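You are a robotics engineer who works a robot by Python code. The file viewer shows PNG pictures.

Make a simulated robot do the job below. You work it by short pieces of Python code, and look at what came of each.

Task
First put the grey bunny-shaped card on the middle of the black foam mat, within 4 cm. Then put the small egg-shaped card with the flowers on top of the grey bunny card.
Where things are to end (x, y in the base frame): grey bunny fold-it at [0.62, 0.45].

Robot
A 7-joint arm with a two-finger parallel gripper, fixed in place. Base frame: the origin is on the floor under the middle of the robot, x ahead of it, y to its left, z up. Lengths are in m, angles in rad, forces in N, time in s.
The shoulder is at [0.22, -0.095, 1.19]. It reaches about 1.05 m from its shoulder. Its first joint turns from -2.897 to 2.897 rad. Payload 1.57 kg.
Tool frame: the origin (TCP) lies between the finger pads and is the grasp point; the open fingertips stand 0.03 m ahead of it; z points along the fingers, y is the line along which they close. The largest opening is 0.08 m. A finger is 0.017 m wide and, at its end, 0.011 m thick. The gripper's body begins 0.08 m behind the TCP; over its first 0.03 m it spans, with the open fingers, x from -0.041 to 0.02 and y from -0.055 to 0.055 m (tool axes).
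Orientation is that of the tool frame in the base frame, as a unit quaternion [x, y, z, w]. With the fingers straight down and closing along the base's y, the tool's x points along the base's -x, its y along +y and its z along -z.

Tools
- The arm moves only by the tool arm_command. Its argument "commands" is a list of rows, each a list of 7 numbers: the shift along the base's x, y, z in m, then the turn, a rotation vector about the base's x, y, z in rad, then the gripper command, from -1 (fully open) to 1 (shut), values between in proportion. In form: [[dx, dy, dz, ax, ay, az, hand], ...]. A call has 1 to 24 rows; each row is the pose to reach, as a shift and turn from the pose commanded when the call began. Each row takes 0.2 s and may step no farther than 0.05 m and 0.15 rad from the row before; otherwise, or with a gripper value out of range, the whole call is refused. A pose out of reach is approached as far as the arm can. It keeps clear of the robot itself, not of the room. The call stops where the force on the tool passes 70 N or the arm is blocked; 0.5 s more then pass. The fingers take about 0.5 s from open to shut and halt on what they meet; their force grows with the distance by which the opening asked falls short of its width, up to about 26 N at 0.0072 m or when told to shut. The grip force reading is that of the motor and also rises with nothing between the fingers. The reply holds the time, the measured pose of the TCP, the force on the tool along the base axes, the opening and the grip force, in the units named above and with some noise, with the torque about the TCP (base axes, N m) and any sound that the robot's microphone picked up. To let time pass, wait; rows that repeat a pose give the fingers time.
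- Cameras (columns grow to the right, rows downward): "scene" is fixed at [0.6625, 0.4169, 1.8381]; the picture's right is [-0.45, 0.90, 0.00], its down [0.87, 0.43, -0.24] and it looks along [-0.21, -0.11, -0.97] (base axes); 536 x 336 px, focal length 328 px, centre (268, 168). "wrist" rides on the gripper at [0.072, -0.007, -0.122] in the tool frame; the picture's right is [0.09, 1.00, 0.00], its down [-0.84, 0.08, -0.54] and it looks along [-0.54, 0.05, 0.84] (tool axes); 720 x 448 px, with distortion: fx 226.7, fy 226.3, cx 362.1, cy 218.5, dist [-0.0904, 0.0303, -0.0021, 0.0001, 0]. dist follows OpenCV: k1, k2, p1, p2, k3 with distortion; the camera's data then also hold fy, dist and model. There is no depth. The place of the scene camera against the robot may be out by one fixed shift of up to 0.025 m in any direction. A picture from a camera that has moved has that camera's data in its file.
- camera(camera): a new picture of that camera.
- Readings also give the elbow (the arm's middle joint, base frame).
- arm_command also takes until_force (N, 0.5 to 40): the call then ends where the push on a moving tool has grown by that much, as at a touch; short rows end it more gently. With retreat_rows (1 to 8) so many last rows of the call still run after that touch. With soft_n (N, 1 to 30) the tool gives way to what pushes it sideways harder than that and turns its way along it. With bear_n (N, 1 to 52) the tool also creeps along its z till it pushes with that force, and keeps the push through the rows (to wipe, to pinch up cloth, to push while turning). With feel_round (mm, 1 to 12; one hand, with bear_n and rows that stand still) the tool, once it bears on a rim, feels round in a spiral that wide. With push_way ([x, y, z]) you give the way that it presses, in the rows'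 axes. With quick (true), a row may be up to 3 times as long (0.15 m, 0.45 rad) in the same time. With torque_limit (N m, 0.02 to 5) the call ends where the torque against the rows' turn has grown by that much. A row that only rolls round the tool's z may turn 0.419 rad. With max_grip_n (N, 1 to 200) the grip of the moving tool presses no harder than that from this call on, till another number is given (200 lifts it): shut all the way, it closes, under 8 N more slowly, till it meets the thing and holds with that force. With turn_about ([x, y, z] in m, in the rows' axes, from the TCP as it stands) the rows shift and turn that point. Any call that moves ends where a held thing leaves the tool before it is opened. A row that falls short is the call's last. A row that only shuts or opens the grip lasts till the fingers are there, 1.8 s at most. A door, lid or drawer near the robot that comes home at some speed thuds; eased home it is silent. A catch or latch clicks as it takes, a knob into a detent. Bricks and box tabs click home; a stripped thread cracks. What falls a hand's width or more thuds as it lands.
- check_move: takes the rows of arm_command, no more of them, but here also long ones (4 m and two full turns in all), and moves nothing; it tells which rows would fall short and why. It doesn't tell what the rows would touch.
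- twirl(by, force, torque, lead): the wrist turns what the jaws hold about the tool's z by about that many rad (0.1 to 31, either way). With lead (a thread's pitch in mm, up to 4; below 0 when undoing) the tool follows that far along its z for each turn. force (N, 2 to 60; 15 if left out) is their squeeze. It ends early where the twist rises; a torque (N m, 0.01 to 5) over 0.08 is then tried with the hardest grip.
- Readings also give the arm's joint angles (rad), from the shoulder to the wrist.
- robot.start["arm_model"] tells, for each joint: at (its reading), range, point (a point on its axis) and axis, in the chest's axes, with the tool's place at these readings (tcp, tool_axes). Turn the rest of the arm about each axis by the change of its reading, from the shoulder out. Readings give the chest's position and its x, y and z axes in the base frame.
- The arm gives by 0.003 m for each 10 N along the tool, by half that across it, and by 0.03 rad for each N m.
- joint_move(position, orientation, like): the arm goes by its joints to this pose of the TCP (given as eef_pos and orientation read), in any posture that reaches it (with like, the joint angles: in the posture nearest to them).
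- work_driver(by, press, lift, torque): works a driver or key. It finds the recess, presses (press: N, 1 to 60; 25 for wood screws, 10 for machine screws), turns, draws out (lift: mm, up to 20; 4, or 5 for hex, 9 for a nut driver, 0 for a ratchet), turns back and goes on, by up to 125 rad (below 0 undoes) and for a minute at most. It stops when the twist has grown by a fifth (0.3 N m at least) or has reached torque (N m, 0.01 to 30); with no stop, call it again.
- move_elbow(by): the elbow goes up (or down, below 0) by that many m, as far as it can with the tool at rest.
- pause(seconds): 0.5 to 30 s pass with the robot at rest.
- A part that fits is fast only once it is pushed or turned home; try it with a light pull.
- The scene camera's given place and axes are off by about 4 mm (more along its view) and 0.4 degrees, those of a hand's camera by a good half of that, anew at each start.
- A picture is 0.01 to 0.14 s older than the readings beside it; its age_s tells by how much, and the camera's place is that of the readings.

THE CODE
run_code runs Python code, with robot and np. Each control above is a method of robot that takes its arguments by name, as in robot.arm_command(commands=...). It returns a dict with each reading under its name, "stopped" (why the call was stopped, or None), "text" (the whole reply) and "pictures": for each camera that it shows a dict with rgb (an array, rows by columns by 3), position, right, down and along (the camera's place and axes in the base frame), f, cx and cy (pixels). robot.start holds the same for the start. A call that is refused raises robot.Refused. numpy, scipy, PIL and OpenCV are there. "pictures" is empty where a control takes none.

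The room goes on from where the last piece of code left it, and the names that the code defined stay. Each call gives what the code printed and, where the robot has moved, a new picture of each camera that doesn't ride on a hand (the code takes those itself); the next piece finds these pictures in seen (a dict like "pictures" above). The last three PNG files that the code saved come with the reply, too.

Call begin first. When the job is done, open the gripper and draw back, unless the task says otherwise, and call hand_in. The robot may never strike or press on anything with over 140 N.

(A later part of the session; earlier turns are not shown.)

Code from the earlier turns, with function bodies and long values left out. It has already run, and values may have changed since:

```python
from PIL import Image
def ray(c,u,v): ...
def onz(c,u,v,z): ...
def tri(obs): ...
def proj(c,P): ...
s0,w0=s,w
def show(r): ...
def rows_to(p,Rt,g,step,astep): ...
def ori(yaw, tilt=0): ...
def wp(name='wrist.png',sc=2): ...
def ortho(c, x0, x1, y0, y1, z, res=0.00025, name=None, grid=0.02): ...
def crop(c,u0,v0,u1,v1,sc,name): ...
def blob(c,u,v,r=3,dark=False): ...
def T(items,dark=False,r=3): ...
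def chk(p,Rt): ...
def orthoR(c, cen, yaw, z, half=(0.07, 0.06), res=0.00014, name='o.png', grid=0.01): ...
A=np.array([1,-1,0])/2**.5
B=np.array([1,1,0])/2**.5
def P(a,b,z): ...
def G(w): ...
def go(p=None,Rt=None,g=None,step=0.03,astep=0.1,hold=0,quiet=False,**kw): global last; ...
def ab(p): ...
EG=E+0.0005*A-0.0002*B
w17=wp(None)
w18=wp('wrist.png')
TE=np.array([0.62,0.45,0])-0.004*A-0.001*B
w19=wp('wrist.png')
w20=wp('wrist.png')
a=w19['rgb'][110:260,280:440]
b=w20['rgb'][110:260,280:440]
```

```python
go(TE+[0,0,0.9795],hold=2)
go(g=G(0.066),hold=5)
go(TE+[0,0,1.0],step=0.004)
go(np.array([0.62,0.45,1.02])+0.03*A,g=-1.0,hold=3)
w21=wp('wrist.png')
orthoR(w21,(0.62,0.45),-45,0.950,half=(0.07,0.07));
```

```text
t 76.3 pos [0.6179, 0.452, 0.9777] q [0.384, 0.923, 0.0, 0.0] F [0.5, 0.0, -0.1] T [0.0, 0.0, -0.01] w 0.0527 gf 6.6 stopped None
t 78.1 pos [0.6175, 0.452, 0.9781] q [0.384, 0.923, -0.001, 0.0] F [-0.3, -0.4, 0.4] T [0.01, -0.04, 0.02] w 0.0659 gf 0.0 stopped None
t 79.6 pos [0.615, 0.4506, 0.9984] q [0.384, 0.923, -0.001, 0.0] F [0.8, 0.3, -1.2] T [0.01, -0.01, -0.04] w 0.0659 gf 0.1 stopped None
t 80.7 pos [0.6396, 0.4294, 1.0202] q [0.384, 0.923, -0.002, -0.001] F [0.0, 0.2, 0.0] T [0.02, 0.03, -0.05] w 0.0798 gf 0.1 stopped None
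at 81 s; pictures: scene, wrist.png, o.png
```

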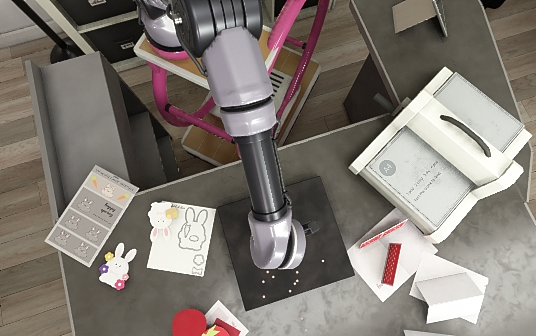

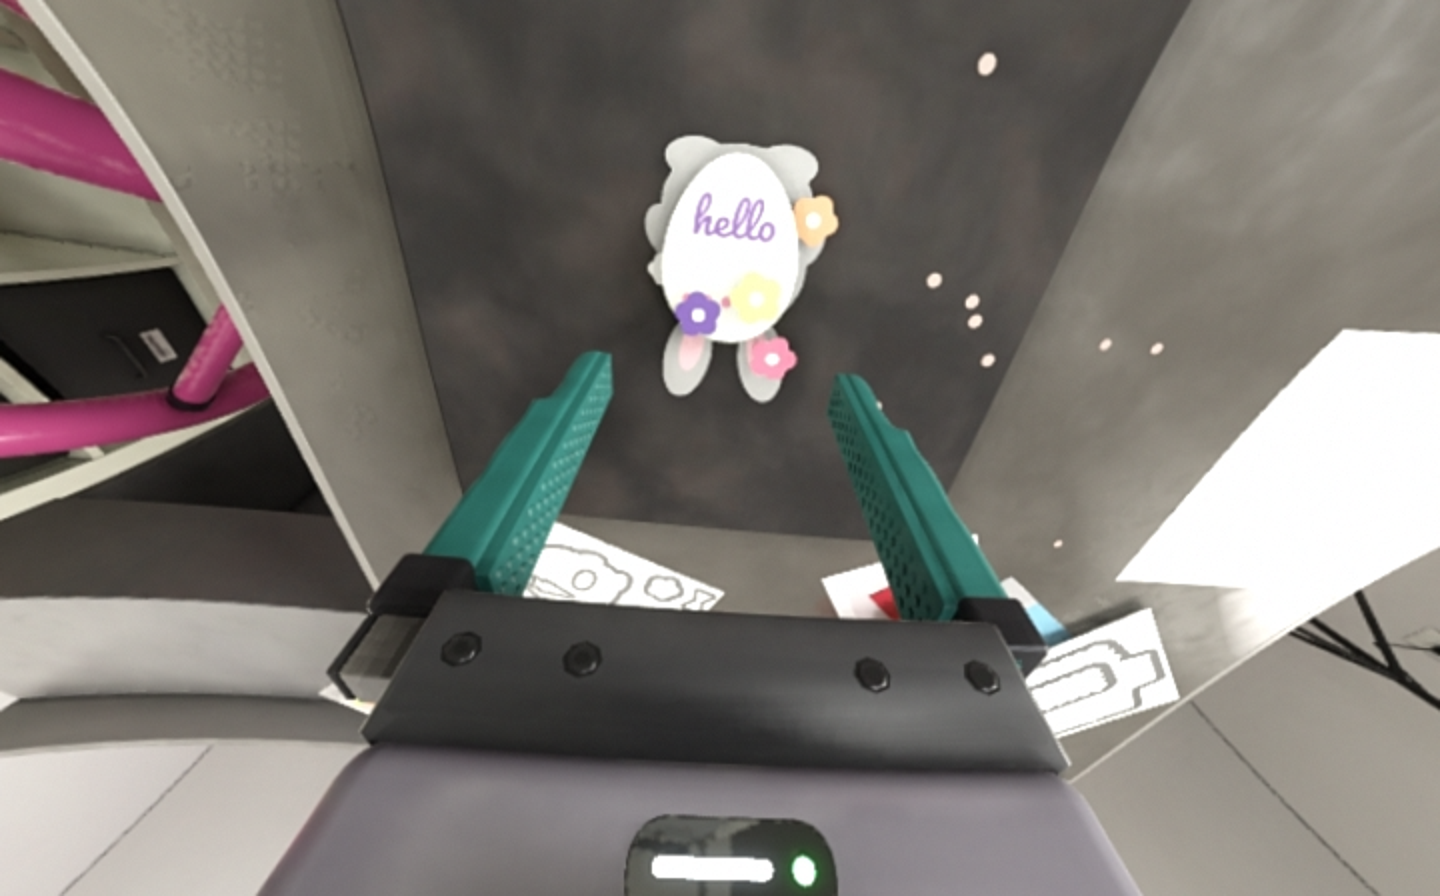

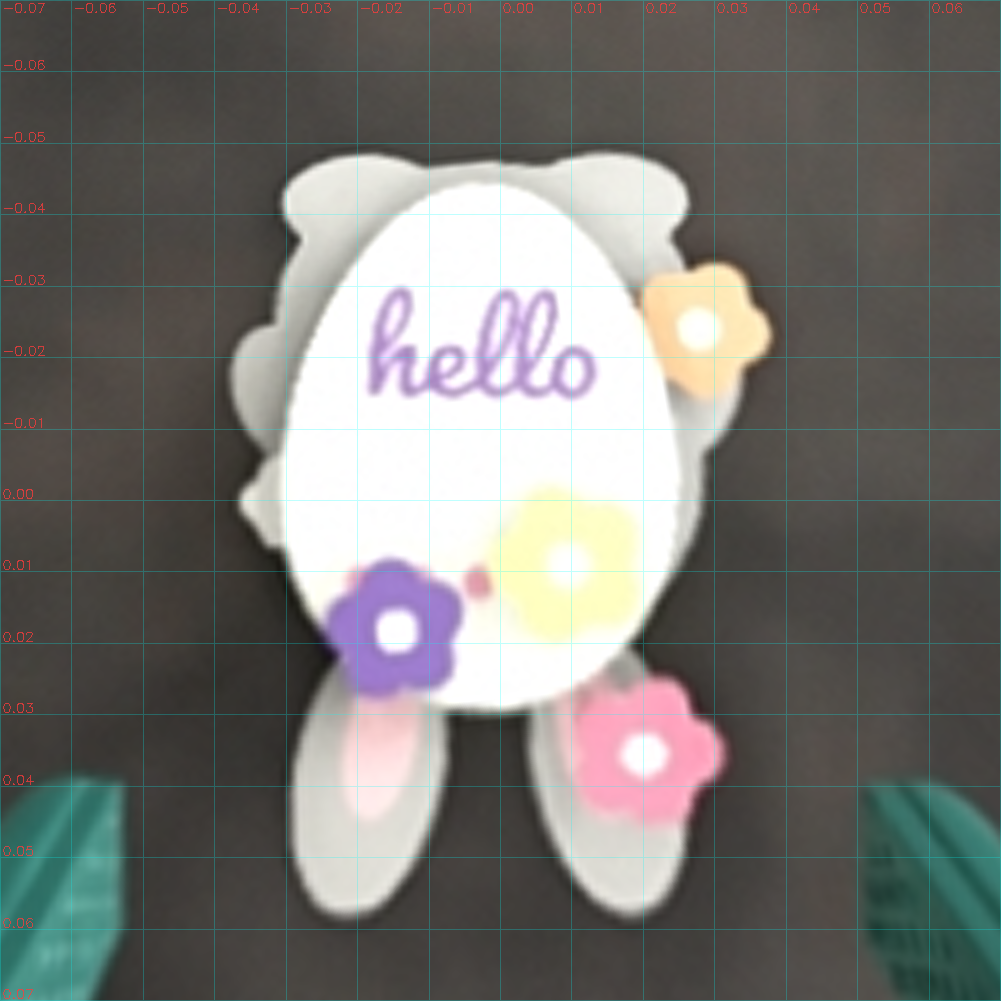

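```python
go([0.62,0.43,1.14])
go([0.42,0.35,1.17],ori(-20),hold=2)
show(robot.pause(seconds=3))
s1=robot.camera(camera='scene')['pictures']['scene']
Image.fromarray(np.vstack([s0['rgb'],s1['rgb']])).resize((1072,1344),Image.BICUBIC).save('cmp.png')
w22=wp('wrist.png')
ortho(s1,0.38,0.86,0.2,0.7,0.942,0.0005,'o.png',0.05);
```

```text
t 82.1 pos [0.6179, 0.4277, 1.139] q [0.384, 0.923, -0.001, 0.0] F [0.1, -0.3, 0.0] T [0.0, 0.05, 0.01] w 0.0798 gf 0.0 stopped None
t 84.2 pos [0.419, 0.3498, 1.1659] q [0.175, 0.984, 0.0, 0.002] F [-0.9, -0.8, -0.1] T [-0.04, 0.02, 0.0] w 0.0798 gf 0.0 stopped None
t 87.2 pos [0.4193, 0.3499, 1.1659] q [0.176, 0.984, 0.0, 0.0] F [-1.0, 0.7, -0.8] T [-0.01, 0.01, 0.03] w 0.0798 gf 0.1 stopped None
at 87 s; pictures: scene, cmp.png, wrist.png, o.png
```

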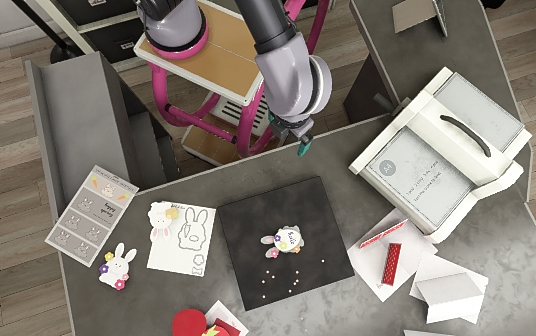

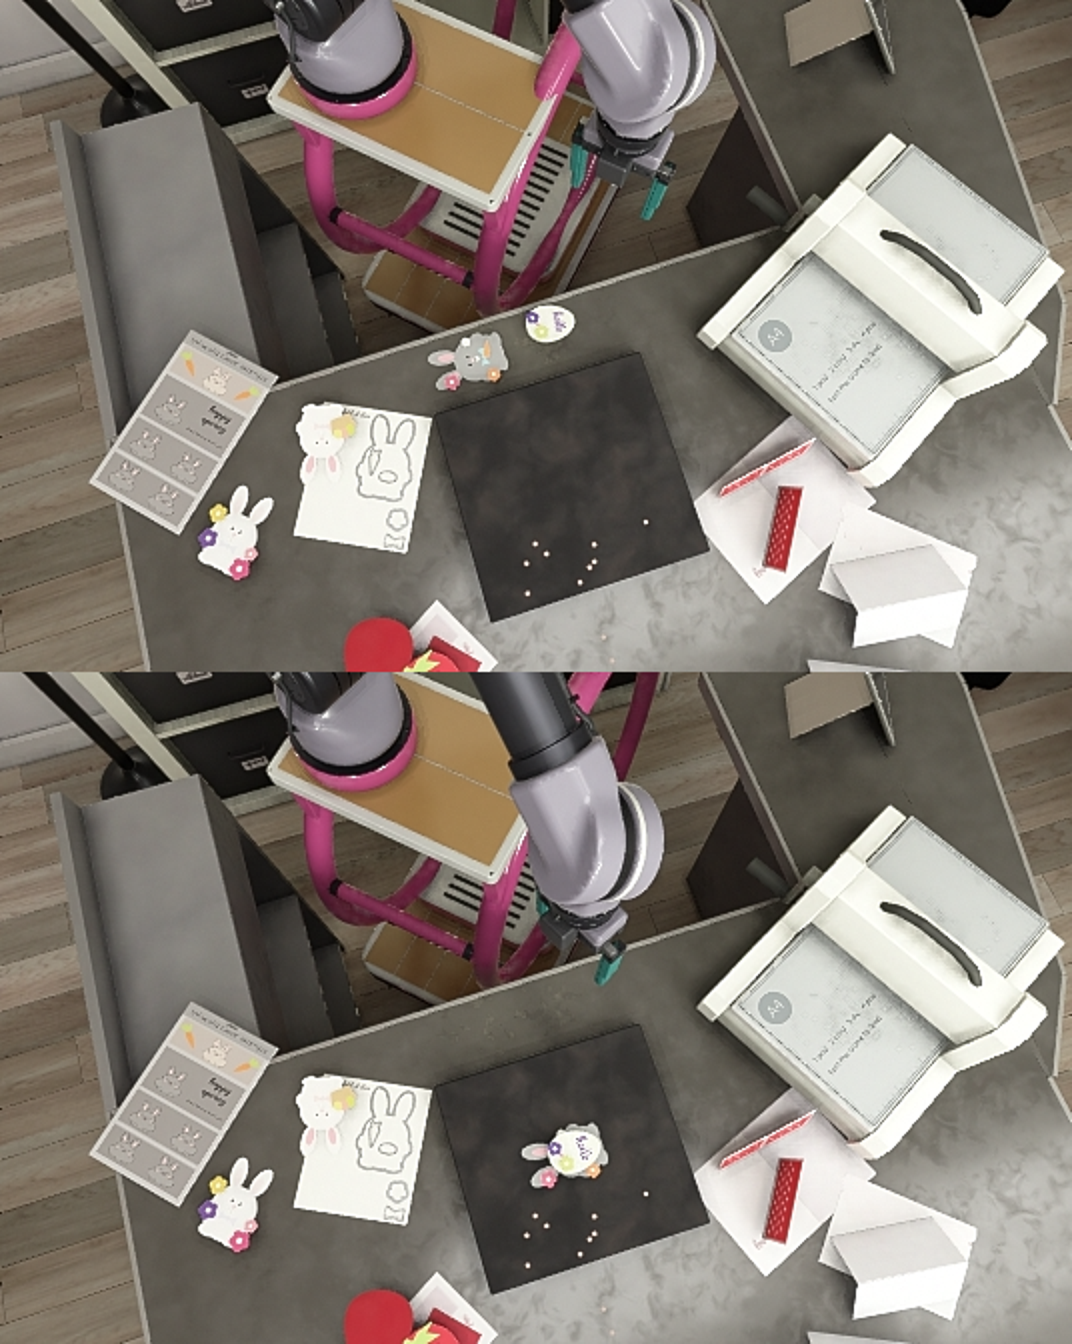

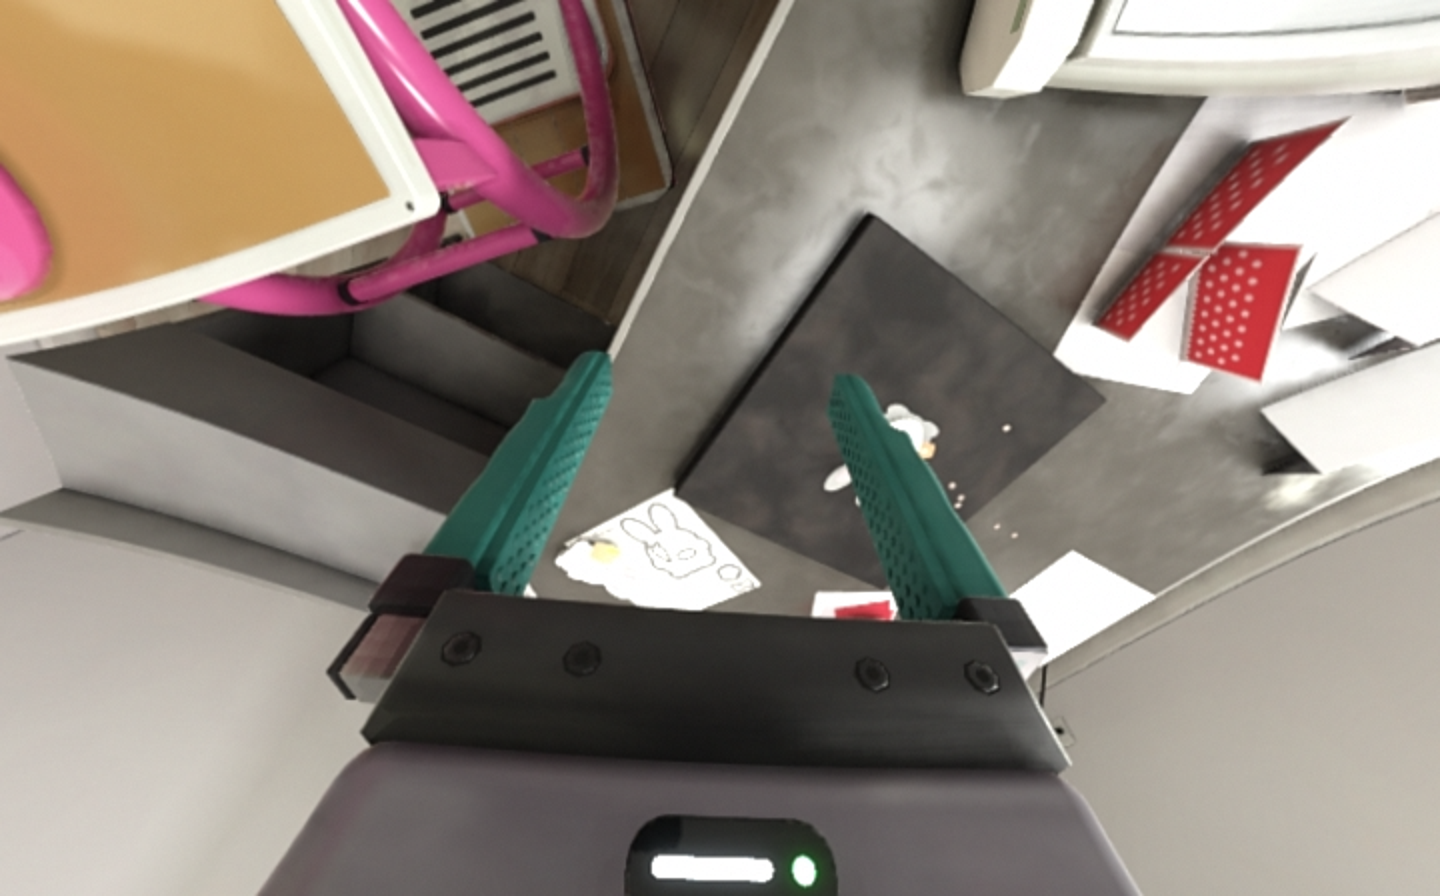

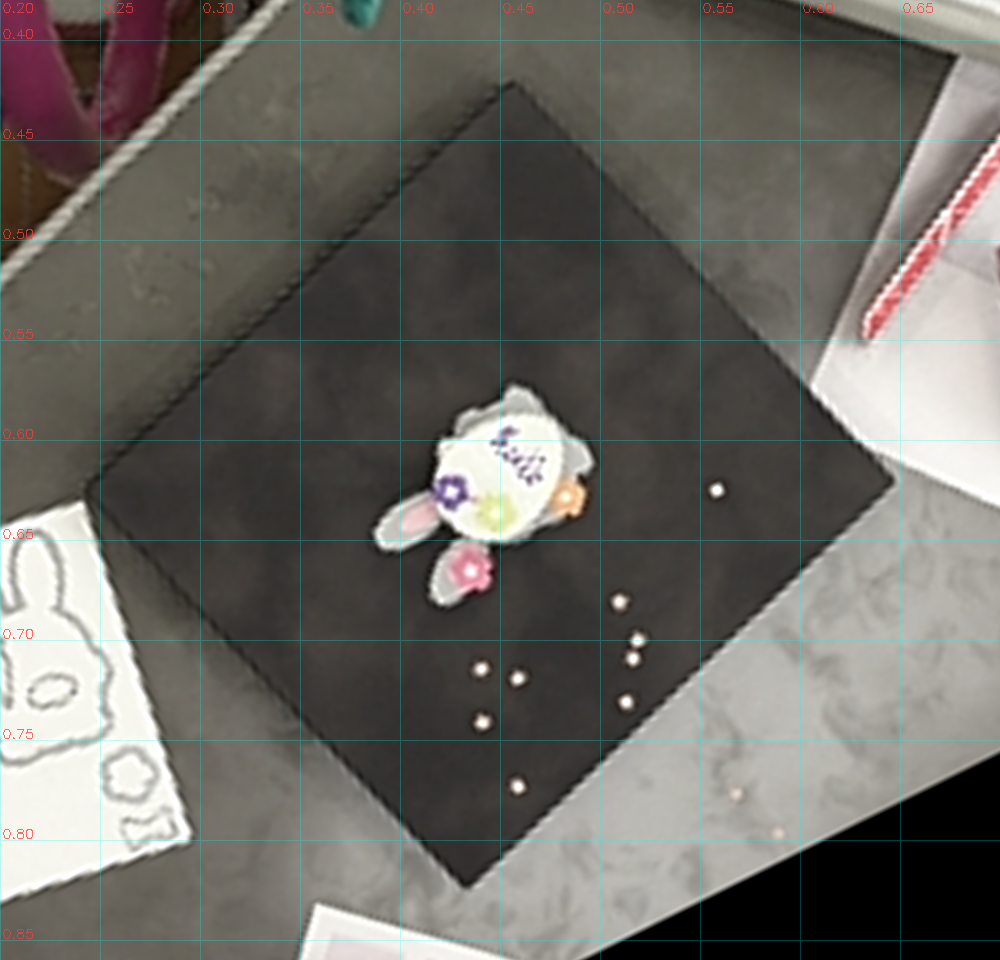

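Request:
hand_in()

```text
Handed in.
```

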